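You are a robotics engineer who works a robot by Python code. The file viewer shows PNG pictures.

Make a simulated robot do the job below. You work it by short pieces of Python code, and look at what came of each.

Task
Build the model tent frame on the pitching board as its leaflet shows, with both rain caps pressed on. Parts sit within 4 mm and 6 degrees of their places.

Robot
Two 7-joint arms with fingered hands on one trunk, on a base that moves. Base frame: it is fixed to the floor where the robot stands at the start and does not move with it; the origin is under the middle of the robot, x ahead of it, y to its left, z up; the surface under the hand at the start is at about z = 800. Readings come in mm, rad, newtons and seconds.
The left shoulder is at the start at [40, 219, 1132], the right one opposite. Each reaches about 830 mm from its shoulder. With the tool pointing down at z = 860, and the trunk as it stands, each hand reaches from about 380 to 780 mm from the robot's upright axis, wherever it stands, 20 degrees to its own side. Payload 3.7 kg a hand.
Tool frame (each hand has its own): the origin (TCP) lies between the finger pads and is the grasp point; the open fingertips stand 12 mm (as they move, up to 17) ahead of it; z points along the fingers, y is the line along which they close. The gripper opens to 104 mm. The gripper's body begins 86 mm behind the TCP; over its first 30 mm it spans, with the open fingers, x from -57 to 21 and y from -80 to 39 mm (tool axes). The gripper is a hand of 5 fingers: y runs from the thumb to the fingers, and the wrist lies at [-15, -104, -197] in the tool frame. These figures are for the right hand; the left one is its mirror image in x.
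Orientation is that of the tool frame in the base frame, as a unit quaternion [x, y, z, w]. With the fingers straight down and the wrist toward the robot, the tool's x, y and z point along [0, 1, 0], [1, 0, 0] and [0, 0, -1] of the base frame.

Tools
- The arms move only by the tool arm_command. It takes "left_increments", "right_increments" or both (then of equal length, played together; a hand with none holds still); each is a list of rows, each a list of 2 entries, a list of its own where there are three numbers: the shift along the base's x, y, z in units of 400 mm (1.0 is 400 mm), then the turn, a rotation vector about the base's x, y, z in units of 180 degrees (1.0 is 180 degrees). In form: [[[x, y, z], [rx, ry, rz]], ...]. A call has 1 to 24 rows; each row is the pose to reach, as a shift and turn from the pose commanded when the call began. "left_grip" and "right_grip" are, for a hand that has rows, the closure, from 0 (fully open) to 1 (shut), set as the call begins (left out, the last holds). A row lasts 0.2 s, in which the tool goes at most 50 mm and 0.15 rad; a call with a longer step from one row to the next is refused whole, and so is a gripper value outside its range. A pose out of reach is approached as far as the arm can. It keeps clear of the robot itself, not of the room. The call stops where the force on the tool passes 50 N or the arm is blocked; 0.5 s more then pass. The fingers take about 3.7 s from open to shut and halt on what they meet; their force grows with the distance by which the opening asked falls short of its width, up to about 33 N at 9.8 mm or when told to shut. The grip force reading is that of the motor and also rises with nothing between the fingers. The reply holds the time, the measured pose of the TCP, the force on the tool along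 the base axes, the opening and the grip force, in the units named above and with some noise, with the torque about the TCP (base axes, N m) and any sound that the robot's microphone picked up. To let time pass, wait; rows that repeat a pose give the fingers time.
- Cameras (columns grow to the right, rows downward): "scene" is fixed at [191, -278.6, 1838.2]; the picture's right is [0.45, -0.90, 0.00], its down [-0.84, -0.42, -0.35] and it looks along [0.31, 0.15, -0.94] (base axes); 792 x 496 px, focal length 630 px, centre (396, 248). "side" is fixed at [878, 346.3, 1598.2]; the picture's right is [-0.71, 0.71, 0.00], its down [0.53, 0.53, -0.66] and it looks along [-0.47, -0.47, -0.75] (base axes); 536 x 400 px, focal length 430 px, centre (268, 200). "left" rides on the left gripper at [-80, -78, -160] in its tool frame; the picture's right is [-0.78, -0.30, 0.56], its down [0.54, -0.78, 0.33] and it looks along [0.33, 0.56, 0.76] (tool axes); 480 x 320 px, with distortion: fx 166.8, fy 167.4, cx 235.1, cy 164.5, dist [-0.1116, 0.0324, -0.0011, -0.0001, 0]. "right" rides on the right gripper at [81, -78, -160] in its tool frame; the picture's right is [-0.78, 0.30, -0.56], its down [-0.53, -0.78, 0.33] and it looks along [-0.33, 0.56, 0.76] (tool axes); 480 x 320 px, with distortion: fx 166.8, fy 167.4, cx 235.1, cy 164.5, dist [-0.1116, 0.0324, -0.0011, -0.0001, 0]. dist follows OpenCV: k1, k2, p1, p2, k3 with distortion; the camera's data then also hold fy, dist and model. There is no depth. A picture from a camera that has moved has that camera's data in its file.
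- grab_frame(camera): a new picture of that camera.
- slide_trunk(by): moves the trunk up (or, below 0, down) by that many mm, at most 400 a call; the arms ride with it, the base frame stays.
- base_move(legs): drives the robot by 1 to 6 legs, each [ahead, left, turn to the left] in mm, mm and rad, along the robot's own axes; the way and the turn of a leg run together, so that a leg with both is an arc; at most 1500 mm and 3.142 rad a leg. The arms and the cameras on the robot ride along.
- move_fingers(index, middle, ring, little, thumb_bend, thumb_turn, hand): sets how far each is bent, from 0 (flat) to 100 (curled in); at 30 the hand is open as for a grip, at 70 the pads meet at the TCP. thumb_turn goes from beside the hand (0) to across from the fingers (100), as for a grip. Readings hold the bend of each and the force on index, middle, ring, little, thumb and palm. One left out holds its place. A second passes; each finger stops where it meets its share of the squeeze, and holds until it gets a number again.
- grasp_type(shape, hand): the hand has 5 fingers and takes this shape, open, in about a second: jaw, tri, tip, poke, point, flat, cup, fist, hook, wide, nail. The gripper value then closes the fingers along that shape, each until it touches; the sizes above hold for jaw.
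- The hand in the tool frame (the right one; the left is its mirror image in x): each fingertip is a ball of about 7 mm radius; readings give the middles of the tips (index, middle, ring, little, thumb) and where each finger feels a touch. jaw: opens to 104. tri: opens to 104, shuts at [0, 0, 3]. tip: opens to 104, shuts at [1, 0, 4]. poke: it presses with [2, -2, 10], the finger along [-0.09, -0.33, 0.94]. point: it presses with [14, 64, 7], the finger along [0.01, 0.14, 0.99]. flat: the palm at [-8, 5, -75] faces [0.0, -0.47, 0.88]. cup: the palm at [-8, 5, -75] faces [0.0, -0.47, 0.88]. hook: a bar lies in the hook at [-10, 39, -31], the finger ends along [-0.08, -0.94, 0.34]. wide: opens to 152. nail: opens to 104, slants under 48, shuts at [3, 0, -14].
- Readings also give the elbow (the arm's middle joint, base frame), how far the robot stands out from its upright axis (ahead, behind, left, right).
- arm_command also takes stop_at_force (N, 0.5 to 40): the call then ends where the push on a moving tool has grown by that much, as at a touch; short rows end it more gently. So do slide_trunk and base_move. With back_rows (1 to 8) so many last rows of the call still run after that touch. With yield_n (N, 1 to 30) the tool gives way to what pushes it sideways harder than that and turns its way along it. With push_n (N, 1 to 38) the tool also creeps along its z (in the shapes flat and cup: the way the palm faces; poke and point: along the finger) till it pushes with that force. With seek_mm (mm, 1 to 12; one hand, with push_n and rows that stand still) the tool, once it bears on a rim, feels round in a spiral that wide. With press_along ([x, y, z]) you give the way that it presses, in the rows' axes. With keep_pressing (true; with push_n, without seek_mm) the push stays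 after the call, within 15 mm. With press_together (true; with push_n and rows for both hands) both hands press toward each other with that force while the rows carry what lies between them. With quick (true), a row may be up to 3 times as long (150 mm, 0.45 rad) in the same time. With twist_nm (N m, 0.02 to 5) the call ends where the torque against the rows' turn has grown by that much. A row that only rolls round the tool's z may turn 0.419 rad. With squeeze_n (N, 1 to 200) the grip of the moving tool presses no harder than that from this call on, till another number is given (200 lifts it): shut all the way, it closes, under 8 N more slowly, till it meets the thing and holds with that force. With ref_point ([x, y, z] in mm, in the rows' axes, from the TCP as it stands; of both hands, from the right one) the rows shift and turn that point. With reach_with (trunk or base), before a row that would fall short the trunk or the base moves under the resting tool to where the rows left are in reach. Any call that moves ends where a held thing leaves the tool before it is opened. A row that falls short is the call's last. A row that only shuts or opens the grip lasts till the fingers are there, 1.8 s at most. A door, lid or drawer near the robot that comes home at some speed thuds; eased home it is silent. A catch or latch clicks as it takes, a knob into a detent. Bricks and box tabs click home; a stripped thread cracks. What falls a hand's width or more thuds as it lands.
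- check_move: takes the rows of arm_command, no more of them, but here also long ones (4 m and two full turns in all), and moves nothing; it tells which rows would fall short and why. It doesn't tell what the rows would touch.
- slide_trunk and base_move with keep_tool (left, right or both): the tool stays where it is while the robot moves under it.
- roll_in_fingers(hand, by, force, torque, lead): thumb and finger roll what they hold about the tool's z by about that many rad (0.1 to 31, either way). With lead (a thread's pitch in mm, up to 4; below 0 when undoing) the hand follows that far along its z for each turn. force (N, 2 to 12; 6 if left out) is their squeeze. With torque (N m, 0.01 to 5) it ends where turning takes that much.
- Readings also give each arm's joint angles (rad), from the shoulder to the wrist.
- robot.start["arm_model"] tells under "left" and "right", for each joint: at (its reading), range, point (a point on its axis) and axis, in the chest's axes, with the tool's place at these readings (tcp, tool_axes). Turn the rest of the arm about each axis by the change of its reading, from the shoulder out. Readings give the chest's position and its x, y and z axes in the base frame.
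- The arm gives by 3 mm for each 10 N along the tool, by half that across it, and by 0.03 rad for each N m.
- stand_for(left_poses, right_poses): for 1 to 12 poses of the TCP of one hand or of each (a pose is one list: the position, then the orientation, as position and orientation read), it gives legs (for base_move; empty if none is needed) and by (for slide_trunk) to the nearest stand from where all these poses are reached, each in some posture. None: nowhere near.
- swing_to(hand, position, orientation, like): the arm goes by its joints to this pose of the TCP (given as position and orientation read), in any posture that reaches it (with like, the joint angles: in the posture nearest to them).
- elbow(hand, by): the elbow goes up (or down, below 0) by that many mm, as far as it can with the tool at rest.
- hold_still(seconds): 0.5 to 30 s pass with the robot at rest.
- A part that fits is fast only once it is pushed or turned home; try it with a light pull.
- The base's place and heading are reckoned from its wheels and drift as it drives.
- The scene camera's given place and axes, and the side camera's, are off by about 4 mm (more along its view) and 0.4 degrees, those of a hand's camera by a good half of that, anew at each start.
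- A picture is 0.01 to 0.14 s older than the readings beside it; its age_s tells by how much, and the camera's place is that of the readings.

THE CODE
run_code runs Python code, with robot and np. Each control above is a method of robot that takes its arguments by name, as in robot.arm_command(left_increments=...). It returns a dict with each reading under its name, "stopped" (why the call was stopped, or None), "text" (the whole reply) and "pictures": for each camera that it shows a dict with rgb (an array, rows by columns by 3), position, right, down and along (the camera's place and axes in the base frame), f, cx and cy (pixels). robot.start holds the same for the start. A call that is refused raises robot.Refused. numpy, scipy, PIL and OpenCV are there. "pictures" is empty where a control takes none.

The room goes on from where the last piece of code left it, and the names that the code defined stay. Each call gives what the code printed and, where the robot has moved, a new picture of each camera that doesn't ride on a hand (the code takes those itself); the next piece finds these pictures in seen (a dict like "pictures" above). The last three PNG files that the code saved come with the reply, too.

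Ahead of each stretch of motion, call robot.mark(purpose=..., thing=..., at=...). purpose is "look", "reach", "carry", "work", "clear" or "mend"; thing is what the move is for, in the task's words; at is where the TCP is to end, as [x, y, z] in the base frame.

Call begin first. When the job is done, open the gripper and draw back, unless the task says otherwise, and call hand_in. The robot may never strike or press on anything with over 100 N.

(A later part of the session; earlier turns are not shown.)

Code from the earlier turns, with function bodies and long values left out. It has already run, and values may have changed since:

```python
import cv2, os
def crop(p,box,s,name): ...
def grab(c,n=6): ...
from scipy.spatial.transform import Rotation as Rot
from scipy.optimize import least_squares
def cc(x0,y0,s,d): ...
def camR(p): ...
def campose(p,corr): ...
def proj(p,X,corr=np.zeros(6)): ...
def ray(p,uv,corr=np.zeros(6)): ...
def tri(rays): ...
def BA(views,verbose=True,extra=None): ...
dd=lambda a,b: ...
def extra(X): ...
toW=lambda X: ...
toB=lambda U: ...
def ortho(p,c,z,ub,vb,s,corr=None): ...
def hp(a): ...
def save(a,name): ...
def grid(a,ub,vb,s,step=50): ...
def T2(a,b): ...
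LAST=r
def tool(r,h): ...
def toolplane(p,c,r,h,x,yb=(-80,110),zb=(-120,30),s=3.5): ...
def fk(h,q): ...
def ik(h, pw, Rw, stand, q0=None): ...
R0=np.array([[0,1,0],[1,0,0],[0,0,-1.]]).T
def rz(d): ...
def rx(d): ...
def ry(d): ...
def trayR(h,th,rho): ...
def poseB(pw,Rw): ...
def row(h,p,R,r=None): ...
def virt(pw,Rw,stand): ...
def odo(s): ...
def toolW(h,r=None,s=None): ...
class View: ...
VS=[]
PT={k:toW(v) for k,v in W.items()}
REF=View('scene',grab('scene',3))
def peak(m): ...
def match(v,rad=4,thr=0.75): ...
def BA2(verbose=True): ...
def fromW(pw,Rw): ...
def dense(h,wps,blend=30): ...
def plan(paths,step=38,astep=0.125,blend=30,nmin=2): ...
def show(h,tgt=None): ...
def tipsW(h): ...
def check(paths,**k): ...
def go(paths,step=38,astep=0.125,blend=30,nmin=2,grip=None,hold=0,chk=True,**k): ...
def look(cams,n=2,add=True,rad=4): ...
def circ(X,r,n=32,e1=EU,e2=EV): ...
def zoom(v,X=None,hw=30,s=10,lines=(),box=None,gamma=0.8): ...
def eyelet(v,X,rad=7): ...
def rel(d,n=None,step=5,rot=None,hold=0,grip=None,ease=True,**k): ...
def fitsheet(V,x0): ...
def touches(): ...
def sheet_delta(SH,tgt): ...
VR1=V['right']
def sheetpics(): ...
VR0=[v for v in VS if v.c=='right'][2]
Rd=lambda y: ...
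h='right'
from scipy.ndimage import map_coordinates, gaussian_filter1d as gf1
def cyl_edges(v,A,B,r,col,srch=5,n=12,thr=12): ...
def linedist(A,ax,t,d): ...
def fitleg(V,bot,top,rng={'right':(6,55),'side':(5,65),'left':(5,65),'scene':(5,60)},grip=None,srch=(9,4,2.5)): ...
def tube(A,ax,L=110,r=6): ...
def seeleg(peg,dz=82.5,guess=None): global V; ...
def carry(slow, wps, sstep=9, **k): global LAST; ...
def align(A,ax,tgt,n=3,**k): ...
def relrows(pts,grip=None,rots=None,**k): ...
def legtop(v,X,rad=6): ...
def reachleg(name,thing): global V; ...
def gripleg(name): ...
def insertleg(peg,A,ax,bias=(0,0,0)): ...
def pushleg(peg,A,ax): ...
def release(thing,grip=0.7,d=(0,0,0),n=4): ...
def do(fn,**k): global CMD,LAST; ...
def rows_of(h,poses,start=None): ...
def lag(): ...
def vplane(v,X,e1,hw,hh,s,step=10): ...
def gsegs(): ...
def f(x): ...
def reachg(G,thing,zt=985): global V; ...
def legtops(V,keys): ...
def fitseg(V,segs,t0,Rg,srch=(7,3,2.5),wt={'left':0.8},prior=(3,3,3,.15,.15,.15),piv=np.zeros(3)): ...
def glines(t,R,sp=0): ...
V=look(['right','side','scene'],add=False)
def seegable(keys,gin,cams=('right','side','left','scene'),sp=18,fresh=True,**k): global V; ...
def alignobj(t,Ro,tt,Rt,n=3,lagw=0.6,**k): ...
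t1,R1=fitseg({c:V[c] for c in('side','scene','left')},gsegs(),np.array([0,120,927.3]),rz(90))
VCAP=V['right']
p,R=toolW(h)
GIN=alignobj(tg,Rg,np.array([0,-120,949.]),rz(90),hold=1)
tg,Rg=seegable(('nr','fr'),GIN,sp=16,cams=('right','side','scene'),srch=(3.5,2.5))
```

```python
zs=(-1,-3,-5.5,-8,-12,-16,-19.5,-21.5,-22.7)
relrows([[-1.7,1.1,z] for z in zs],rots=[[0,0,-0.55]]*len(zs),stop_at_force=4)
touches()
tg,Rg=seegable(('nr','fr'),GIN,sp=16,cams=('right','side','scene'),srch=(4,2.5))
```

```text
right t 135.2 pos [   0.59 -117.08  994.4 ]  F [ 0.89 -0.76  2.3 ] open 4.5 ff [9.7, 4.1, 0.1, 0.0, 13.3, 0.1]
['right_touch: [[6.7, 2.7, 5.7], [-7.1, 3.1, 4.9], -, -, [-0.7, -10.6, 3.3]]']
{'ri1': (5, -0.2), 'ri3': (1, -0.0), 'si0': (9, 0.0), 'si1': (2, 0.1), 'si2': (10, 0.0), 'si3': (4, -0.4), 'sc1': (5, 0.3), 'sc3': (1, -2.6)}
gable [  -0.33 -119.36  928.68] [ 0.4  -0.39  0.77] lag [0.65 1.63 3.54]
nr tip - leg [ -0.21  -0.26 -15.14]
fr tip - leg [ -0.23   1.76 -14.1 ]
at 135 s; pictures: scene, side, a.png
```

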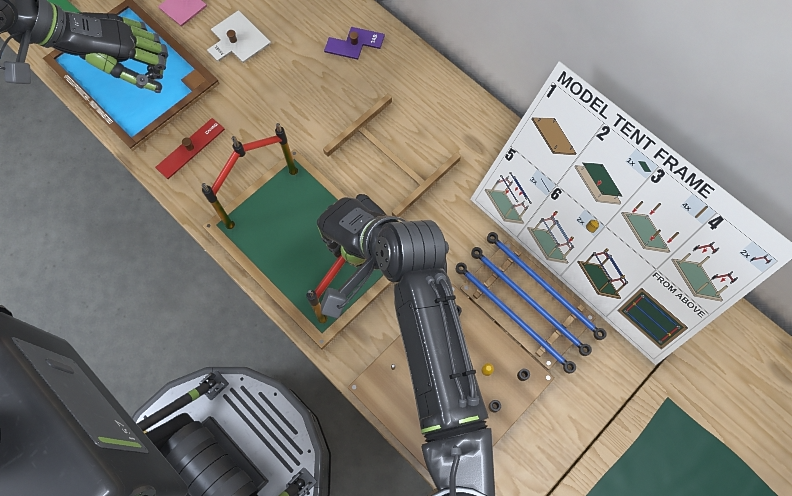

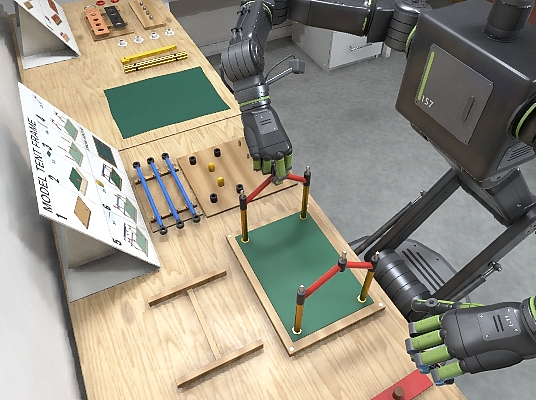

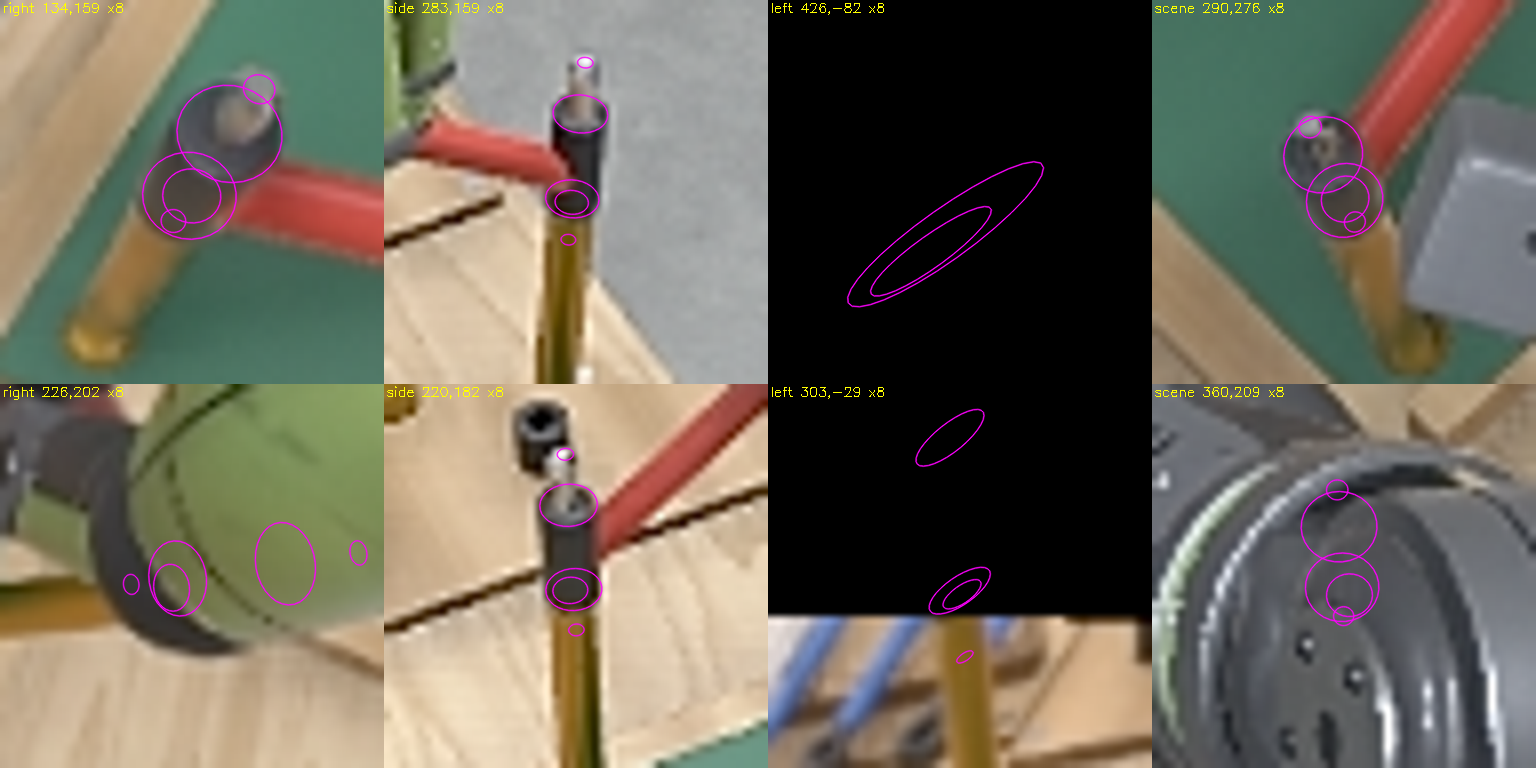

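```python
BA2(2)
PS=[(np.array([0,22.,0]),np.array([0,100.,0]),5.4,'blue',12),(np.array([0,-22.,0]),np.array([0,-100.,0]),5.4,'blue',12)]
POLE=[]
for u in(153.5,193.5,232.5):
    t,R=fitseg({'side':VS[1],'scene':REF,'right':VCAP,'r1':VR1,'r0':VR0},PS,np.array([u,-345,821.]),np.eye(3),srch=(4,2.5),prior=(3,.01,3,.1,.001,.1))
    POLE.append((t,R)); print(t,Rot.from_matrix(R).as_rotvec(degrees=True),np.median([e[3] for e in cyl_edges(VR1,t+R@PS[0][0],t+R@PS[0][1],5.4,'blue')]))
def plines(t,R,hz=5,ro=10,ri=5.2): return [circ(t+R@[0,120*s,z],r_,e1=R[:,0],e2=R[:,1]) for s in(1,-1) for z,r_ in((hz,ro),(hz,ri),(-hz,ro))]
ln=sum([plines(*p) for p in POLE],[])
save(np.vstack([np.hstack([zoom(VR1,PT[k],16,14,ln) for k in('R1l','R2l','R3l')]),np.hstack([zoom(VR0,PT['R3l'],16,14,ln),zoom(VCAP,PT['R1l'],16,14,ln),zoom(VR0,PT['R2r'],16,14,ln)])]),'a.png')
print(PT['K1'],PT['K2'])
```

```text
scene [-3.2  -2.32 -8.65  0.24 -0.07  0.07] sd [0.77 0.82 1.27]
side [ 2.2  -1.83 -1.48  0.75 -1.92  1.49] sd [0.88 1.11 0.9 ]
left [ 1.86  1.25 -2.48 -4.25  1.93  0.55] sd [0.57 0.29 1.06]
right [ 0.43 -0.32  4.18  4.11 -1.64 -2.6 ] sd [0.58 0.23 1.01]
off [[1.12, 0.39, -1.53], [-0.25, 4.27, 0.58], [-0.27, 1.84, 0.29]] sd [0.35 0.21 0.84] table 799.85 peg 843.8
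right 2 34 med 0.05 [-0.3   0.07 -0.63  0.6  -0.91 -0.38]
left 2 6 med 0.19 [-0.02  0.    0.14 -0.56 -0.31  0.23]
{'si0': (12, 0.1), 'si1': (12, -0.1), 'sc0': (12, -0.0), 'sc1': (12, 0.1), 'ri0': (12, -0.0), 'ri1': (2, -0.2), 'r10': (12, 0.0), 'r11': (7, 0.1), 'r00': (8, -0.1), 'r01': (12, 0.1)}
[ 153.18 -345.    821.6 ] [-0.11 -0.    0.02] 4.767805072108404
{'si0': (12, 0.1), 'si1': (12, -0.1), 'sc0': (12, -0.1), 'sc1': (12, 0.0), 'ri0': (12, -0.0), 'ri1': (5, 0.0), 'r10': (12, 0.1), 'r00': (9, -0.1), 'r01': (12, 0.0)}
[ 193.19 -345.    821.65] [-0.11  0.    0.01] 4.6770522637968295
{'si0': (12, 0.1), 'si1': (12, -0.1), 'sc0': (12, -0.0), 'sc1': (12, -0.0), 'ri0': (12, -0.1), 'ri1': (1, 0.2), 'r10': (8, 0.2), 'r00': (12, -0.0), 'r01': (12, 0.1)}
[ 232.   -345.    821.59] [ 0.02 -0.   -0.47] 4.691509335308362
[  55.68 -313.17  830.8 ] [  58.01 -372.6   829.26]
at 135 s; pictures: a.png
```

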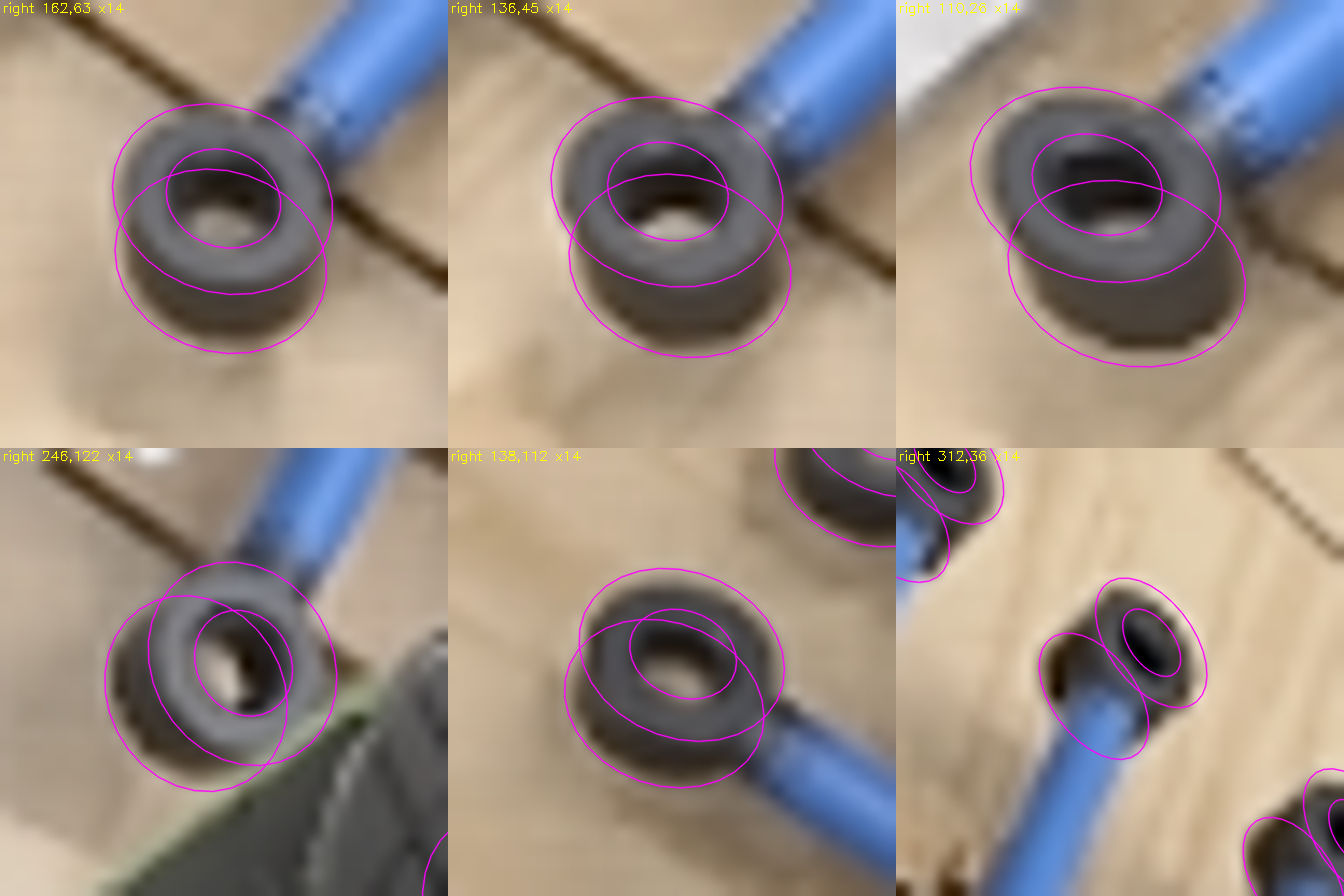

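```python
PS=[(np.array([0,22.,0]),np.array([0,102.,0]),4.9,'blue',12),(np.array([0,-22.,0]),np.array([0,-102.,0]),4.9,'blue',12)]
def plines(t,R,hz=5,ro=9.2,ri=5): return [circ(t+R@[0,120*s,z],r_,e1=R[:,0],e2=R[:,1]) for s in(1,-1) for z,r_ in((hz,ro),(hz,ri),(-hz,ro))]
RP=ry(-6)@R0
def polegrasp(i):
    t,R=POLE[i]; Rt=R@RP; return np.r_[t[:2],821.3]-Rt@[0,-1,3.5],Rt
def reachpole(i,thing,pre):
    global V
    g,Rt=polegrasp(i); robot.mark(purpose='reach',thing=thing,at=toB(g).tolist())
    go({h:pre+[(g+[-8,0,75],Rt),(g+[-1.5,0,20],Rt)]},step=42,blend=35,astep=.135)
    V=look(['right','side','scene','left']); print(tipsW(h)[[0,1,4]]-POLE[i][0],lag())
    save(np.hstack([zoom(V['right'],box=(110,120,310,290),s=4,lines=plines(*POLE[i])),zoom(V['side'],g,34,10)]),'a.png')
release('second gable of the tent frame',grip=0.78,d=(0,-0.5,1.5))
p,R=toolW(h)
reachpole(0,'first pole of the tent frame',[([p[0],p[1],1080],R),([70,-240,1050],None)])
GAB=[]
for v_,cams in((120,('side','scene','left')),(-120,('side','scene'))):
    t1,R1=fitseg({c:V[c] for c in cams},gsegs(),np.array([0,v_,928.5]),rz(90)); print(t1,Rot.from_matrix(R1@rz(-90)).as_rotvec(degrees=True)); GAB.append((t1,R1))
SPK={(k,s):GAB[j][0]+GAB[j][1]@x for j,s in enumerate('lr') for k,x in(('n',[0,75,50.5]),('m',[0,0,100.7]),('f',[0,-75,50.5]))}
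print(SPK)
save(np.vstack([np.hstack([zoom(V[c],X,10,12,[circ(X,2)]) for X in SPK.values()]) for c in('side','scene')]),'b.png')
```

```text
right t 136.5 pos [   0.07 -117.48  994.2 ]  F [ 0.07 -0.03  0.33] open 22.2 ff [0.0, 0.0, 0.0, 0.0, 0.0, 0.0]
right t 140.4 pos [ 151.83 -344.91  844.4 ] err [-0.48  0.08 -0.49] rot [-0.02 -0.26  0.12] F [-0.63 -1.27 -0.2 ] open 22.3 ff [0.0, 0.0, 0.1, 0.1, 0.0, 0.0]
[[ 18.13   8.13  21.1 ]
 [ 18.43  -7.87  20.56]
 [-21.04  -0.46  18.03]] [-0.36  0.06 -0.36]
{'si0': (10, -0.1), 'si1': (1, -1.8), 'si2': (10, 0.1), 'si3': (3, 0.1), 'sc0': (10, 0.1), 'sc1': (5, -0.4), 'sc2': (10, 0.0), 'sc3': (3, -0.1), 'le0': (10, 0.6), 'le1': (4, -0.7), 'le2': (10, -0.0), 'le3': (4, -0.7)}
[ -0.31 120.12 928.82] [ 0.12  0.32 -0.38]
{'si0': (10, -0.1), 'si1': (3, 0.0), 'si2': (10, -0.0), 'si3': (4, -0.1), 'sc0': (10, 0.0), 'sc1': (5, 0.0), 'sc2': (10, 0.0), 'sc3': (4, -0.0)}
[  -0.22 -120.07  928.84] [0.09 0.18 0.15]
{('n', 'l'): array([-75.03, 120.52, 979.73]), ('m', 'l'): array([   0.24,  119.91, 1029.52]), ('f', 'l'): array([ 74.96, 119.52, 978.9 ]), ('n', 'r'): array([ -75.06, -120.34,  979.58]), ('m', 'r'): array([   0.1 , -120.23, 1029.54]), ('f', 'r'): array([  74.94, -119.96,  979.11])}
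at 140 s; pictures: scene, side, a.png, b.png
```

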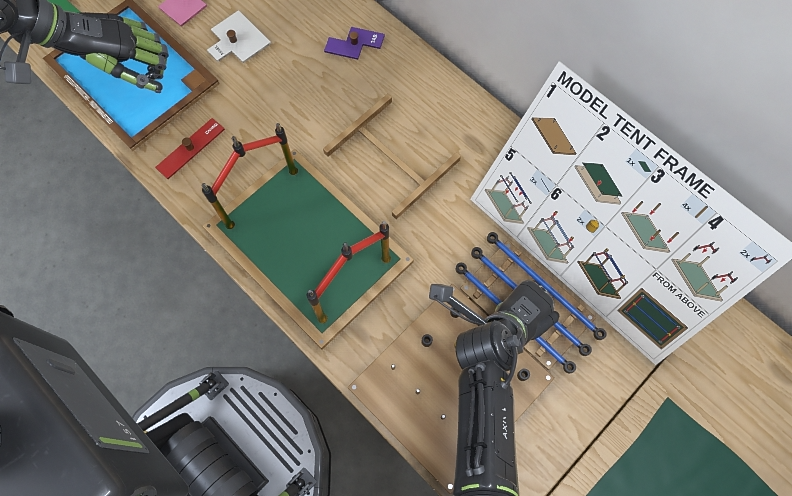

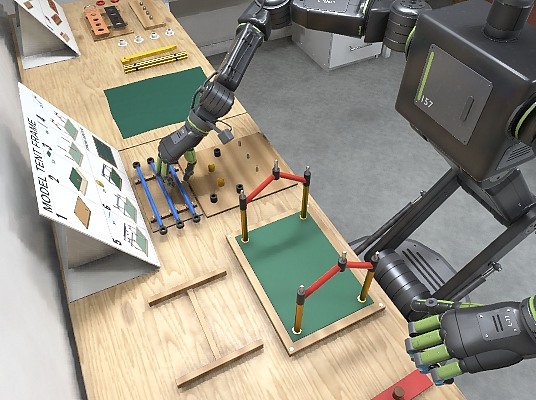

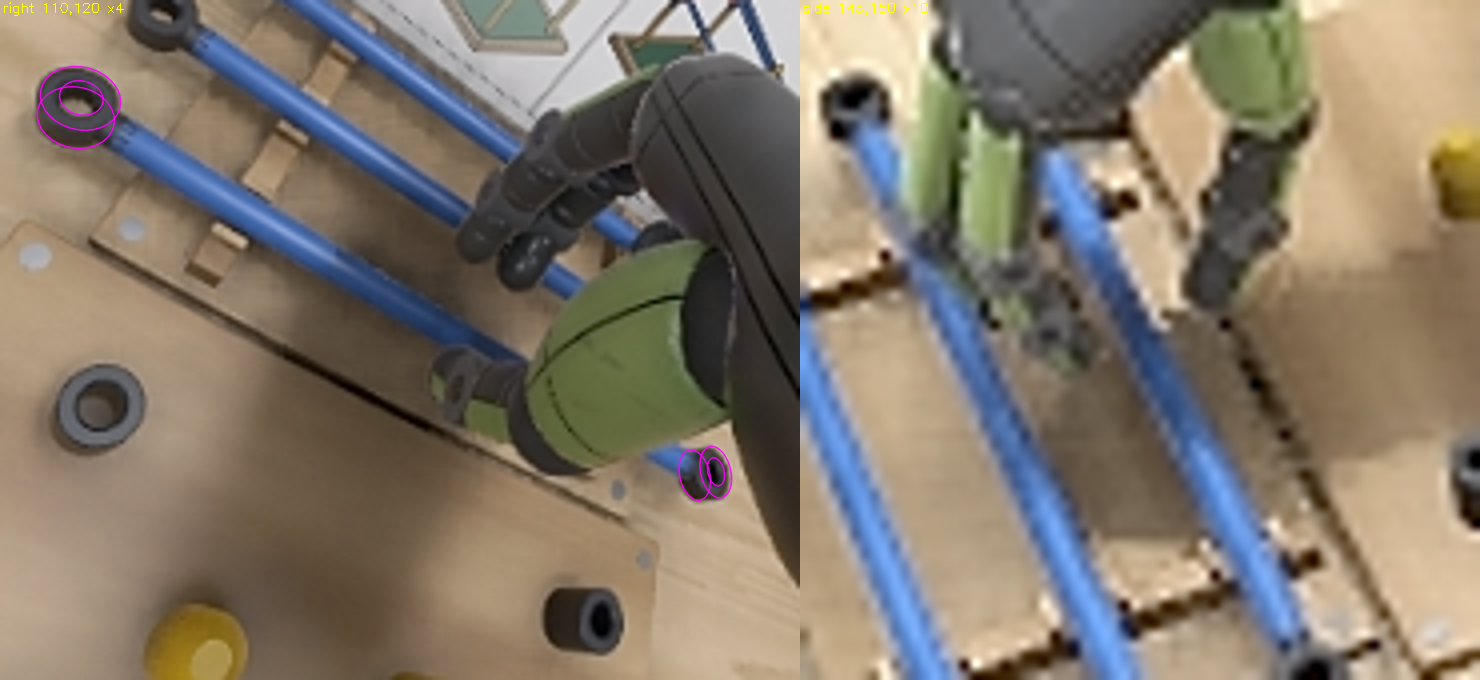

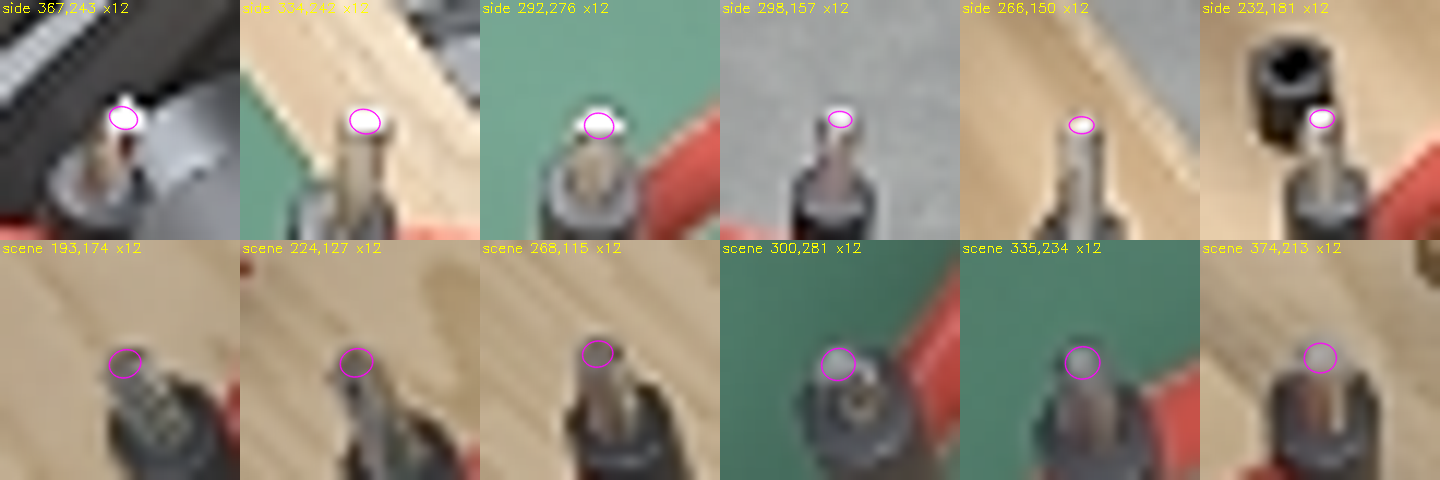

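```python
def ringfit(v,t,R,s,rad=4):
    # silhouette of one ring: returns a ray through its middle
    c=t+R@[0,120*s,0]; uv=v.proj(c); Hh,Ww=v.rgb.shape[:2]
    top=v.proj(circ(c+5*R[:,2],9.2,e1=R[:,0],e2=R[:,1])); bot=v.proj(circ(c-5*R[:,2],9.2,e1=R[:,0],e2=R[:,1]))
    hull=cv2.convexHull(np.vstack([top,bot]).astype(np.float32))[:,0]
    return uv,hull
def grippole(i):
    global V,PIN
    g,Rt=polegrasp(i); p,R=toolW(h); d=g-p+0.5*lag()
    ok=relrows([d*f for f in(.15,.4,.65,.88,1)],grip=0.84,stop_at_force=3)
    print(tipsW(h)[[0,1,4]]-POLE[i][0]); touches()
    p,R=toolW(h); d=g-p+0.5*lag(); assert ok and np.linalg.norm(d)<4
    rel({h:d},n=1,hold=7,grip=1.0,squeeze_n=12); touches(); print(tipsW(h)[[0,1,4]]-POLE[i][0])
    p,R=toolW(h); PIN=(R.T@(POLE[i][0]-p),R.T@POLE[i][1])
    V=look(['right','side'],add=False)
    save(np.hstack([zoom(V['right'],box=(110,100,320,270),s=4,lines=plines(*POLE[i])),zoom(V['side'],g,34,10)]),'a.png')
grippole(0)
```

```text
right t 141.7 pos [ 154.74 -345.09  825.9 ]  F [-0.29  0.54  0.1 ] open 17.6 ff [0.0, 0.0, 0.0, 0.1, 0.0, 0.1]
[[ 17.98   8.04   2.06]
 [ 16.97  -7.96   1.58]
 [-13.86  -0.54  -0.91]]
[]
right t 144.3 pos [ 152.66 -344.84  824.8 ]  F [ 0.02 -0.15  0.27] open 5.8 ff [5.3, 6.0, 0.1, 0.0, 11.1, 0.0]
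['right_touch: [[8.0, 5.3, 4.3], [-8.5, 4.1, 4.1], -, -, [-0.1, -6.2, 2.5]]']
[[  9.01   8.27  -0.5 ]
 [  8.98  -7.63   0.14]
 [-11.43   0.22  -1.01]]
at 144 s; pictures: scene, side, a.png
```

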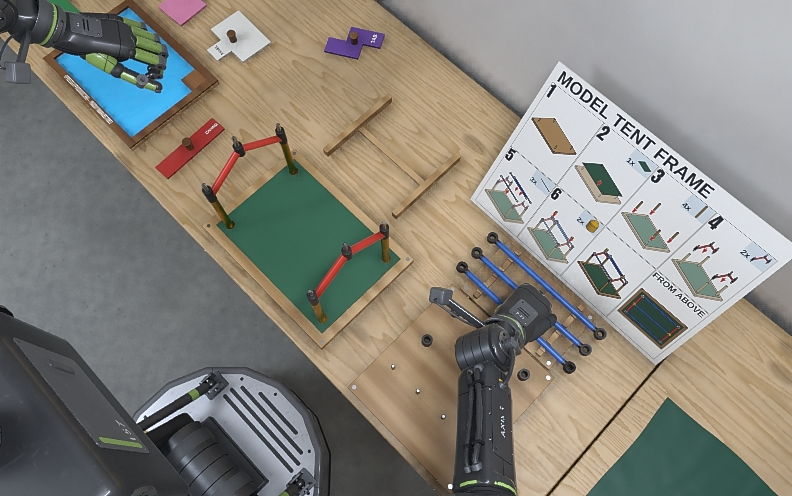

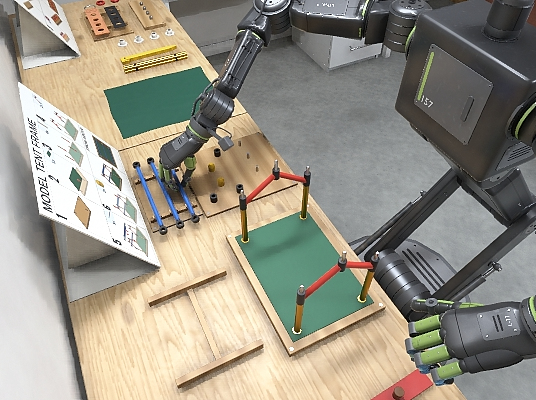

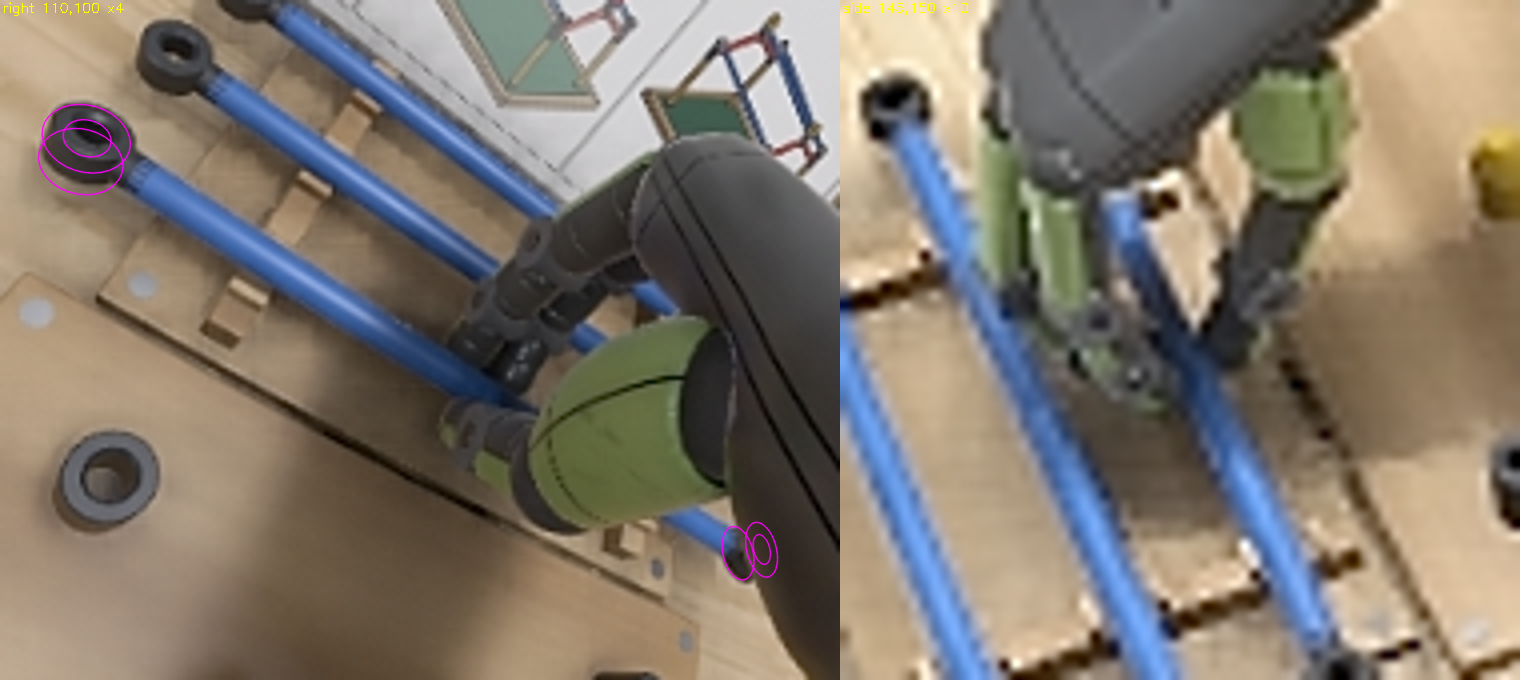

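```python
def ring_edges(v,t,R,s,srch=3.0):
    a=np.linspace(0,2*np.pi,28,endpoint=False); M=np.vstack([np.c_[9.2*np.cos(a),120*s+9.2*np.sin(a),np.full(28,z)] for z in(4.8,-4.8)])
    uv=v.proj(M@R.T+t); Hh,Ww=v.rgb.shape[:2]
    if uv.min()<5 or uv[:,0].max()>Ww-5 or uv[:,1].max()>Hh-5: return []
    idx=cv2.convexHull(uv.astype(np.float32),returnPoints=False).ravel(); c=uv.mean(0); Lm=np.ascontiguousarray(v.rgb[...,1]); out=[]
    pxmm=np.linalg.norm(uv[idx]-c,axis=1).mean()/10
    for j,i in enumerate(idx):
        if s*M[i,1]<120-5: continue
        tn=uv[idx[(j+1)%len(idx)]]-uv[idx[j-1]]; n=np.array([tn[1],-tn[0]]); n/=np.linalg.norm(n); n*=np.sign(n@(uv[i]-c))
        o=np.arange(-srch*pxmm-1,srch*pxmm+1,0.1); q=(uv[i]+o[:,None]*n-0.5).astype(np.float32)
        f=cv2.remap(Lm,q[None,:,0],q[None,:,1],cv2.INTER_CUBIC)[0]; g=gf1(f,5,order=1,mode='nearest')*10; k=int(np.argmax(g))
        if g[k]<18 or k<10 or k>len(o)-10: continue
        out.append((M[i],uv[i]+o[k]*n,n))
    return out if len(out)>=8 else []
def fitpole(V,t0,R0_,srch=(9,3)):
    t0,R0_=fitseg(V,PS,t0,R0_,srch=srch,prior=(5,.01,5,.15,.001,.15))
    x=np.zeros(6); un=lambda x:(t0+x[:3],Rot.from_rotvec(x[3:]).as_matrix()@R0_)
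    for sr in(3.5,2):
        t,R=un(x); E=[(c,i,e) for c,v in V.items() for i,(a,b,r_,col,n) in enumerate(PS) for e in cyl_edges(v,t+R@a,t+R@b,r_,col,2.5,n)]
        RE={(c,s):ring_edges(v,t,R,s,sr) for c,v in V.items() for s in(1,-1)}; RE={k:[np.array(z) for z in zip(*e)] for k,e in RE.items() if e}
        ps={c:v.pose() for c,v in V.items()}
        def f(x):
            t,R=un(x); r=[np.array([linedist(t,R[:,1],e[0],e[1])/(0.9 if c=='left' else 0.4) for c,i,e in E])]
            for (c,s),(M,q,n) in RE.items():
                d=((V[c].proj(M@R.T+t,ps[c])-q)*n).sum(1); r.append((d-0.7*d.mean())/(0.8 if c=='left' else 0.35))
            return np.concatenate(r+[x/[5,3,5,.1,.15,.1]])
        x=least_squares(f,x,loss='soft_l1',x_scale=[1,1,1,.01,.05,.01]).x
    print({k:len(e[0]) for k,e in RE.items()}); return un(x)
def seepole(k,pin,cams=('right','side','left','scene'),**kw):
    global V
    V=look(['right','side','left','scene'],add=False); p,R=toolW(h)
    t,Rp=fitpole({c:V[c] for c in cams},p+R@pin[0],R@pin[1],**kw); print('pole',t,Rot.from_matrix(Rp).as_rotvec(degrees=True),'lag',lag())
    ims=[]
    for s,kk in((1,'l'),(-1,'r')):
        X=t+Rp@[0,120*s,-5]; print(kk,'ring bottom - spike',X-SPK[k,kk]); ln=plines(t,Rp)+[circ(SPK[k,kk],2)]
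        ims.append(np.hstack([zoom(V[c],X,16,12,ln) for c in('right','side','left','scene')]))
    save(np.vstack(ims),'a.png'); return t,Rp
robot.mark(purpose='carry',thing='first pole of the tent frame',at=toB([75,0,969]).tolist())
p,R=toolW(h); Rt=PIN[1].T; tgt=np.array([75,0,996])-Rt@PIN[0]
carry(18,[([140,-345,930],R),([115,-310,1030],Rt),(tgt+[0,0,28],Rt),(tgt,Rt)],sstep=7,step=38,blend=35)
touches()
tp,Rp=seepole('f',PIN)
```

```text
right t 148.5 pos [ 72.45  -0.67 999.  ] err [-2.02 -0.82 -0.2 ] rot [-0.29  0.13 -0.15] F [ 0.31  0.95 -0.6 ] open 5.8 ff [5.1, 6.0, 0.0, 0.0, 11.2, 0.0]
['right_touch: [[7.4, 5.5, 4.4], [-8.5, 3.8, 3.3], -, -, [0.3, -6.2, 2.5]]']
{'ri0': (12, -0.3), 'ri1': (1, 0.8), 'si0': (12, 0.0), 'le0': (12, 0.4), 'sc0': (3, 0.5), 'sc1': (12, -0.1)}
{('right', 1): 19, ('side', 1): 18, ('side', -1): 16, ('left', 1): 20, ('scene', 1): 20, ('scene', -1): 15}
pole [ 72.47  -0.62 994.98] [ 0.04 14.76 -0.82] lag [-1.51 -0.62 -0.15]
l ring bottom - spike [-2.07 -0.14 11.1 ]
r ring bottom - spike [-5.45 -0.63 11.18]
at 149 s; pictures: scene, side, a.png
```

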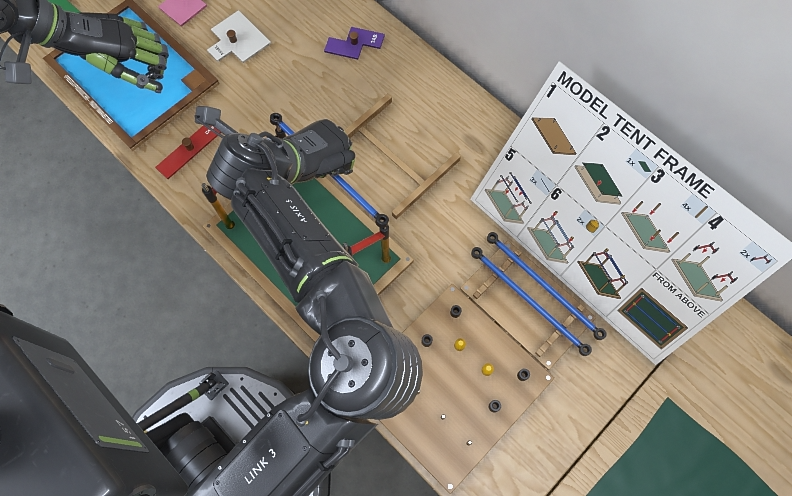

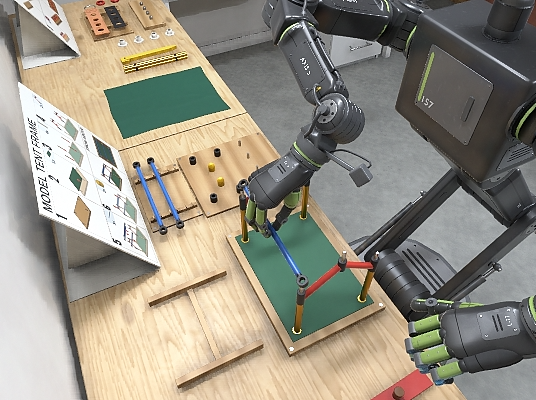

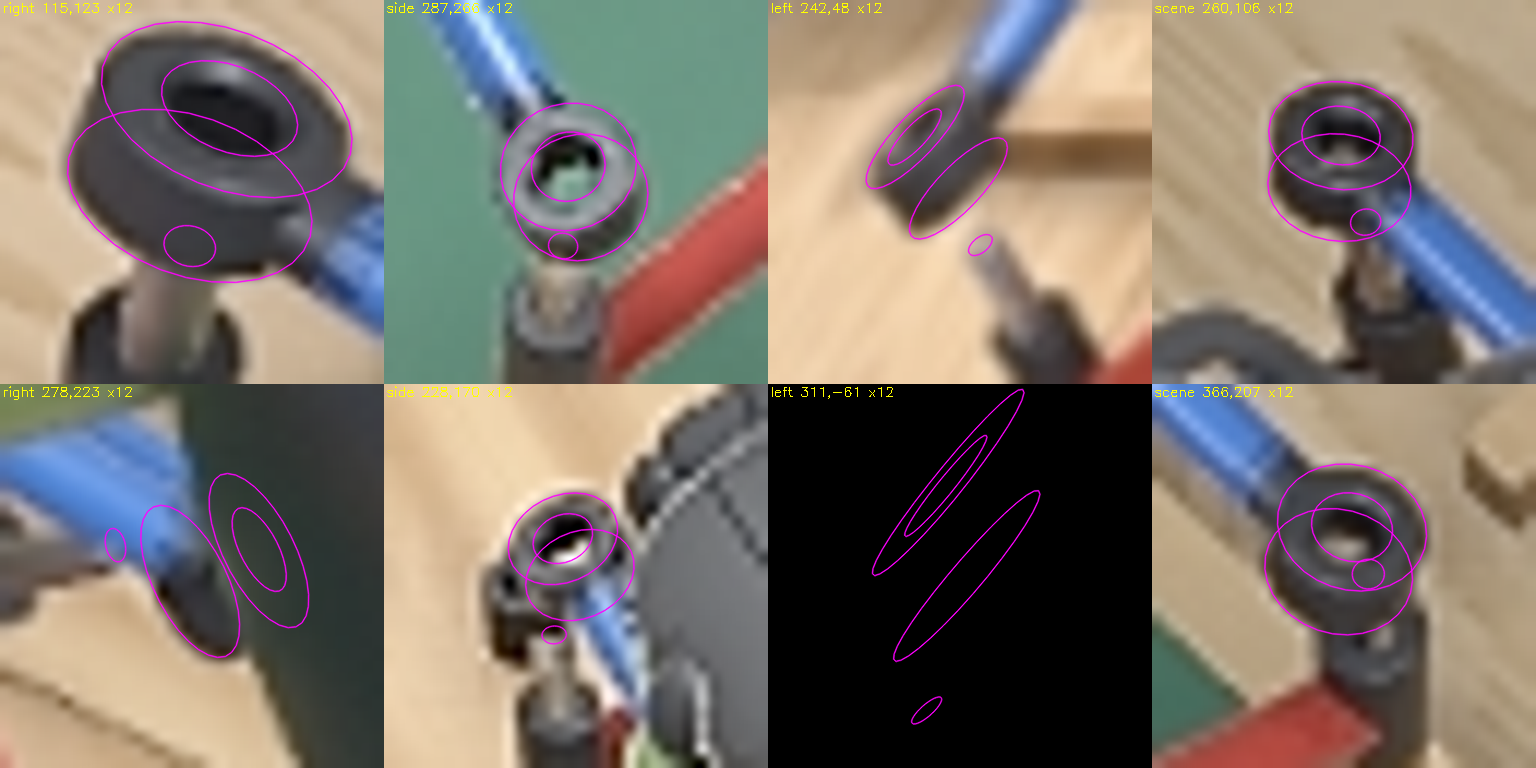

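```python
PIN=alignobj(tp,Rp,np.array([75,-0.2,989.5]),ry(1.5),n=4,hold=1)
print(toW(LAST['right_elbow']))
tp,Rp=seepole('f',PIN,srch=(5,3))
```

```text
right t 149.6 pos [ 75.49   0.35 994.5 ]  F [ 0.44  0.57 -0.7 ] open 5.8 ff [5.0, 5.6, 0.0, 0.0, 10.6, 0.0]
[-117.2  -298.91 1233.  ]
{'ri0': (12, 0.4), 'ri1': (3, -0.8), 'si0': (12, 0.1), 'si1': (5, -0.3), 'le0': (12, -2.4), 'sc0': (5, -0.4), 'sc1': (10, 0.3)}
{('right', 1): 20, ('side', 1): 16, ('side', -1): 19, ('left', 1): 8, ('scene', 1): 21, ('scene', -1): 17}
pole [ 75.62  -0.38 991.5 ] [ 0.63  5.32 -0.07] lag [0.61 0.27 0.77]
l ring bottom - spike [0.39 0.15 8.93]
r ring bottom - spike [ 0.02 -0.35  6.1 ]
at 150 s; pictures: scene, side, a.png
```

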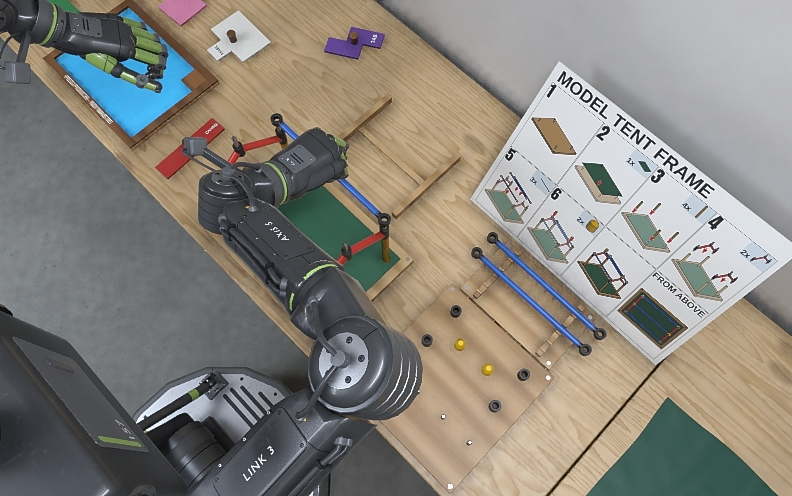

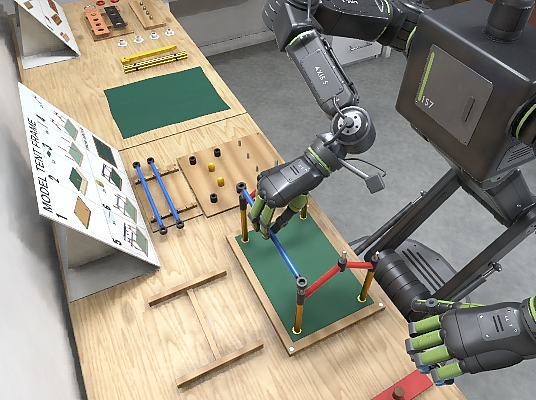

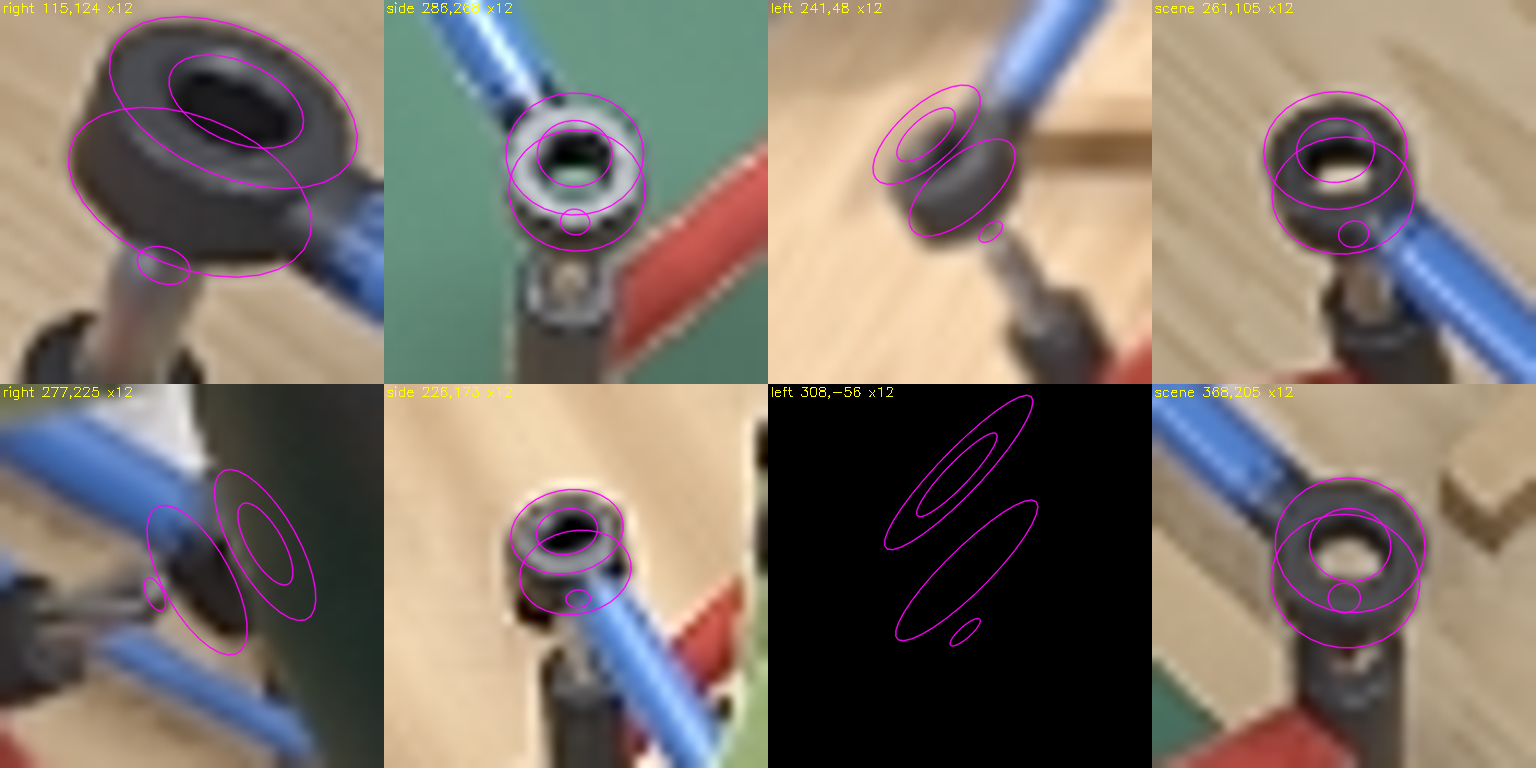

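```python
zs=(-2,-5,-8,-11,-15,-19,-22.5,-24.5,-25.3)
relrows([[0,0.1,z] for z in zs],rots=[[-0.4,-min(3,1+i),0] for i in range(len(zs))],stop_at_force=3)
touches()
tp,Rp=seepole('f',PIN,srch=(5,3))
```

```text
>> stopped in row 9 (right hand): the force on the tool changed by as much as was asked; the commanded pose now lies on the row's line, as far along as the tool got
right t 152.2 pos [ 75.33   0.5  969.8 ]  F [-0.19 -0.38 -0.1 ] open 5.8 ff [5.3, 5.9, 0.0, 0.0, 10.7, 0.0]
['right_touch: [[8.7, 3.3, 3.1], [-10.0, 4.2, 4.1], -, -, [-0.5, -5.2, 3.2]]']
{'ri0': (12, 0.2), 'ri1': (2, -0.4), 'si0': (12, -0.0), 'si1': (6, -0.1), 'le0': (11, -1.3), 'sc0': (5, 0.1), 'sc1': (11, 0.1)}
{('right', 1): 16, ('side', -1): 16, ('left', 1): 14, ('scene', 1): 20, ('scene', -1): 14}
pole [ 74.84  -1.45 967.52] [0.07 1.18 0.13] lag [0. 0. 0.]
l ring bottom - spike [ -0.49  -0.97 -16.24]
r ring bottom - spike [  0.07  -1.48 -16.73]
at 152 s; pictures: scene, side, a.png
```

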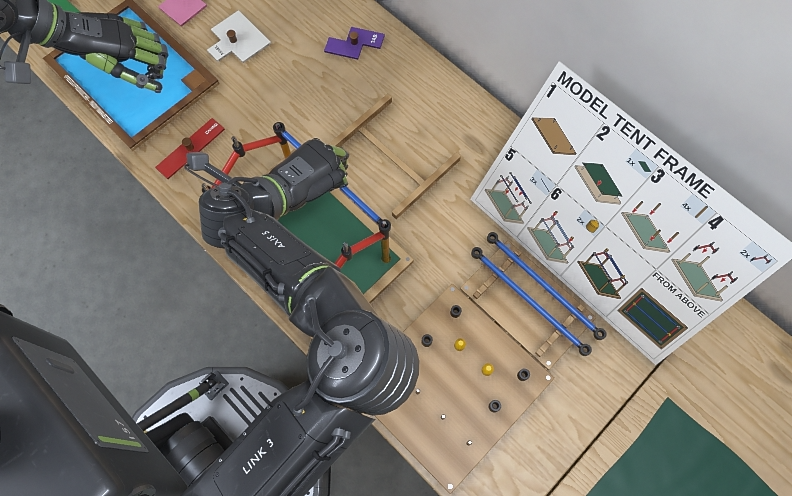

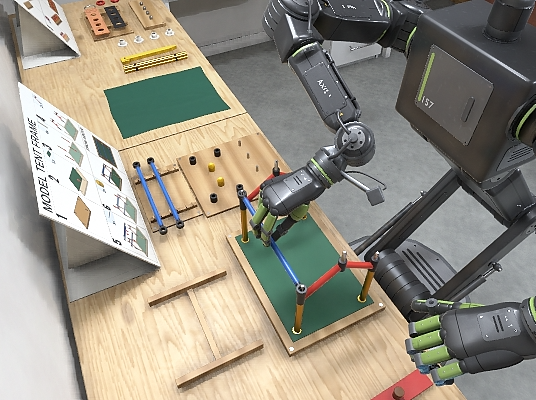

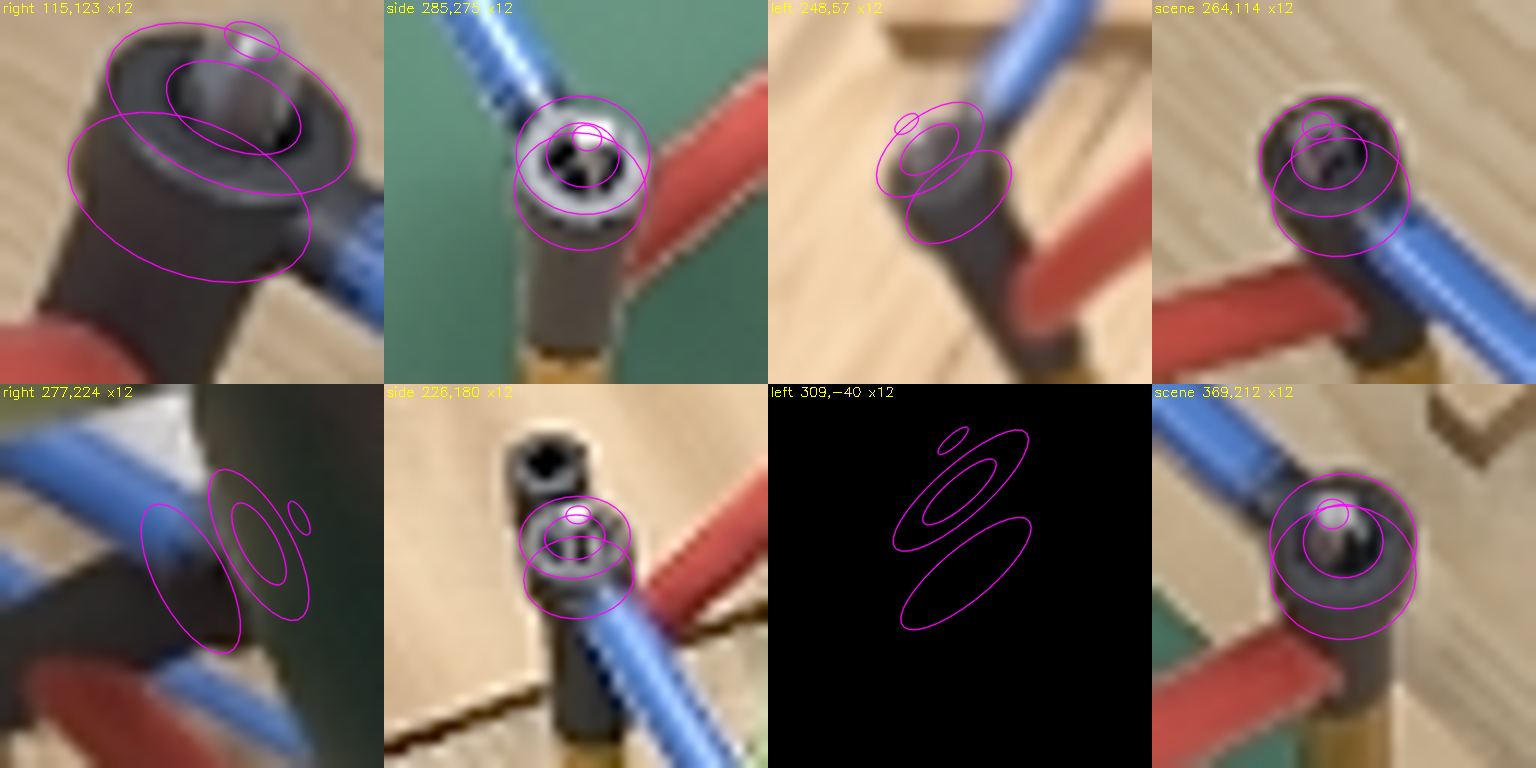

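```python
release('first pole of the tent frame',grip=0.8)
RP=ry(-4)@R0
p,R=toolW(h)
reachpole(1,'second pole of the tent frame',[(p+[0,0,75],R),([140,-230,1035],None)])
t,R_=fitseg({'right':V['right'],'side':V['side'],'scene':V['scene']},PS,*POLE[1],srch=(4,2.5),prior=(3,.01,3,.1,.001,.1)); print(t,Rot.from_matrix(R_).as_rotvec(degrees=True))
assert np.linalg.norm(t-POLE[1][0])<2
grippole(1)
```

```text
right t 153.4 pos [ 75.36   0.41 969.5 ]  F [-0.02 -0.2   0.62] open 21.9 ff [0.0, 0.0, 0.0, 0.0, 0.0, 0.1]
right t 156.9 pos [ 190.76 -346.19  845.2 ] err [-1.68 -1.19  0.34] rot [-0.13 -0.06  0.06] F [-0.03  0.09  0.1 ] open 21.9 ff [0.0, 0.0, 0.0, 0.0, 0.0, 0.0]
[[ 16.39   7.92  20.94]
 [ 15.04 -10.88  20.52]
 [-21.7   -0.92  19.67]] [-1.26 -0.89  0.25]
{'ri0': (12, 0.5), 'si0': (12, 0.1), 'si1': (9, 0.0), 'sc0': (11, -0.8), 'sc1': (8, 0.0)}
[ 193.27 -345.    822.45] [ 0.61  0.   -0.05]
right t 158.5 pos [ 195.57 -345.1   824.7 ]  F [0.47 0.48 0.3 ] open 15.3 ff [0.0, 0.0, 0.0, 0.0, 0.1, 0.1]
[[ 17.27   8.5   -0.74]
 [ 17.68  -8.8   -0.54]
 [-14.87  -0.44  -1.08]]
[]
right t 160.4 pos [ 193.42 -345.29  826.6 ]  F [0.07 0.02 0.19] open 6.6 ff [5.7, 5.2, 0.0, 0.0, 11.0, 0.0]
['right_touch: [[8.5, 4.4, 4.6], [-7.6, 5.0, 3.9], -, -, [0.0, -5.2, 2.8]]']
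[[  9.55   8.6    1.87]
 [ 10.3   -8.     1.59]
 [-10.43  -0.52   1.09]]
at 160 s; pictures: scene, side, a.png
```

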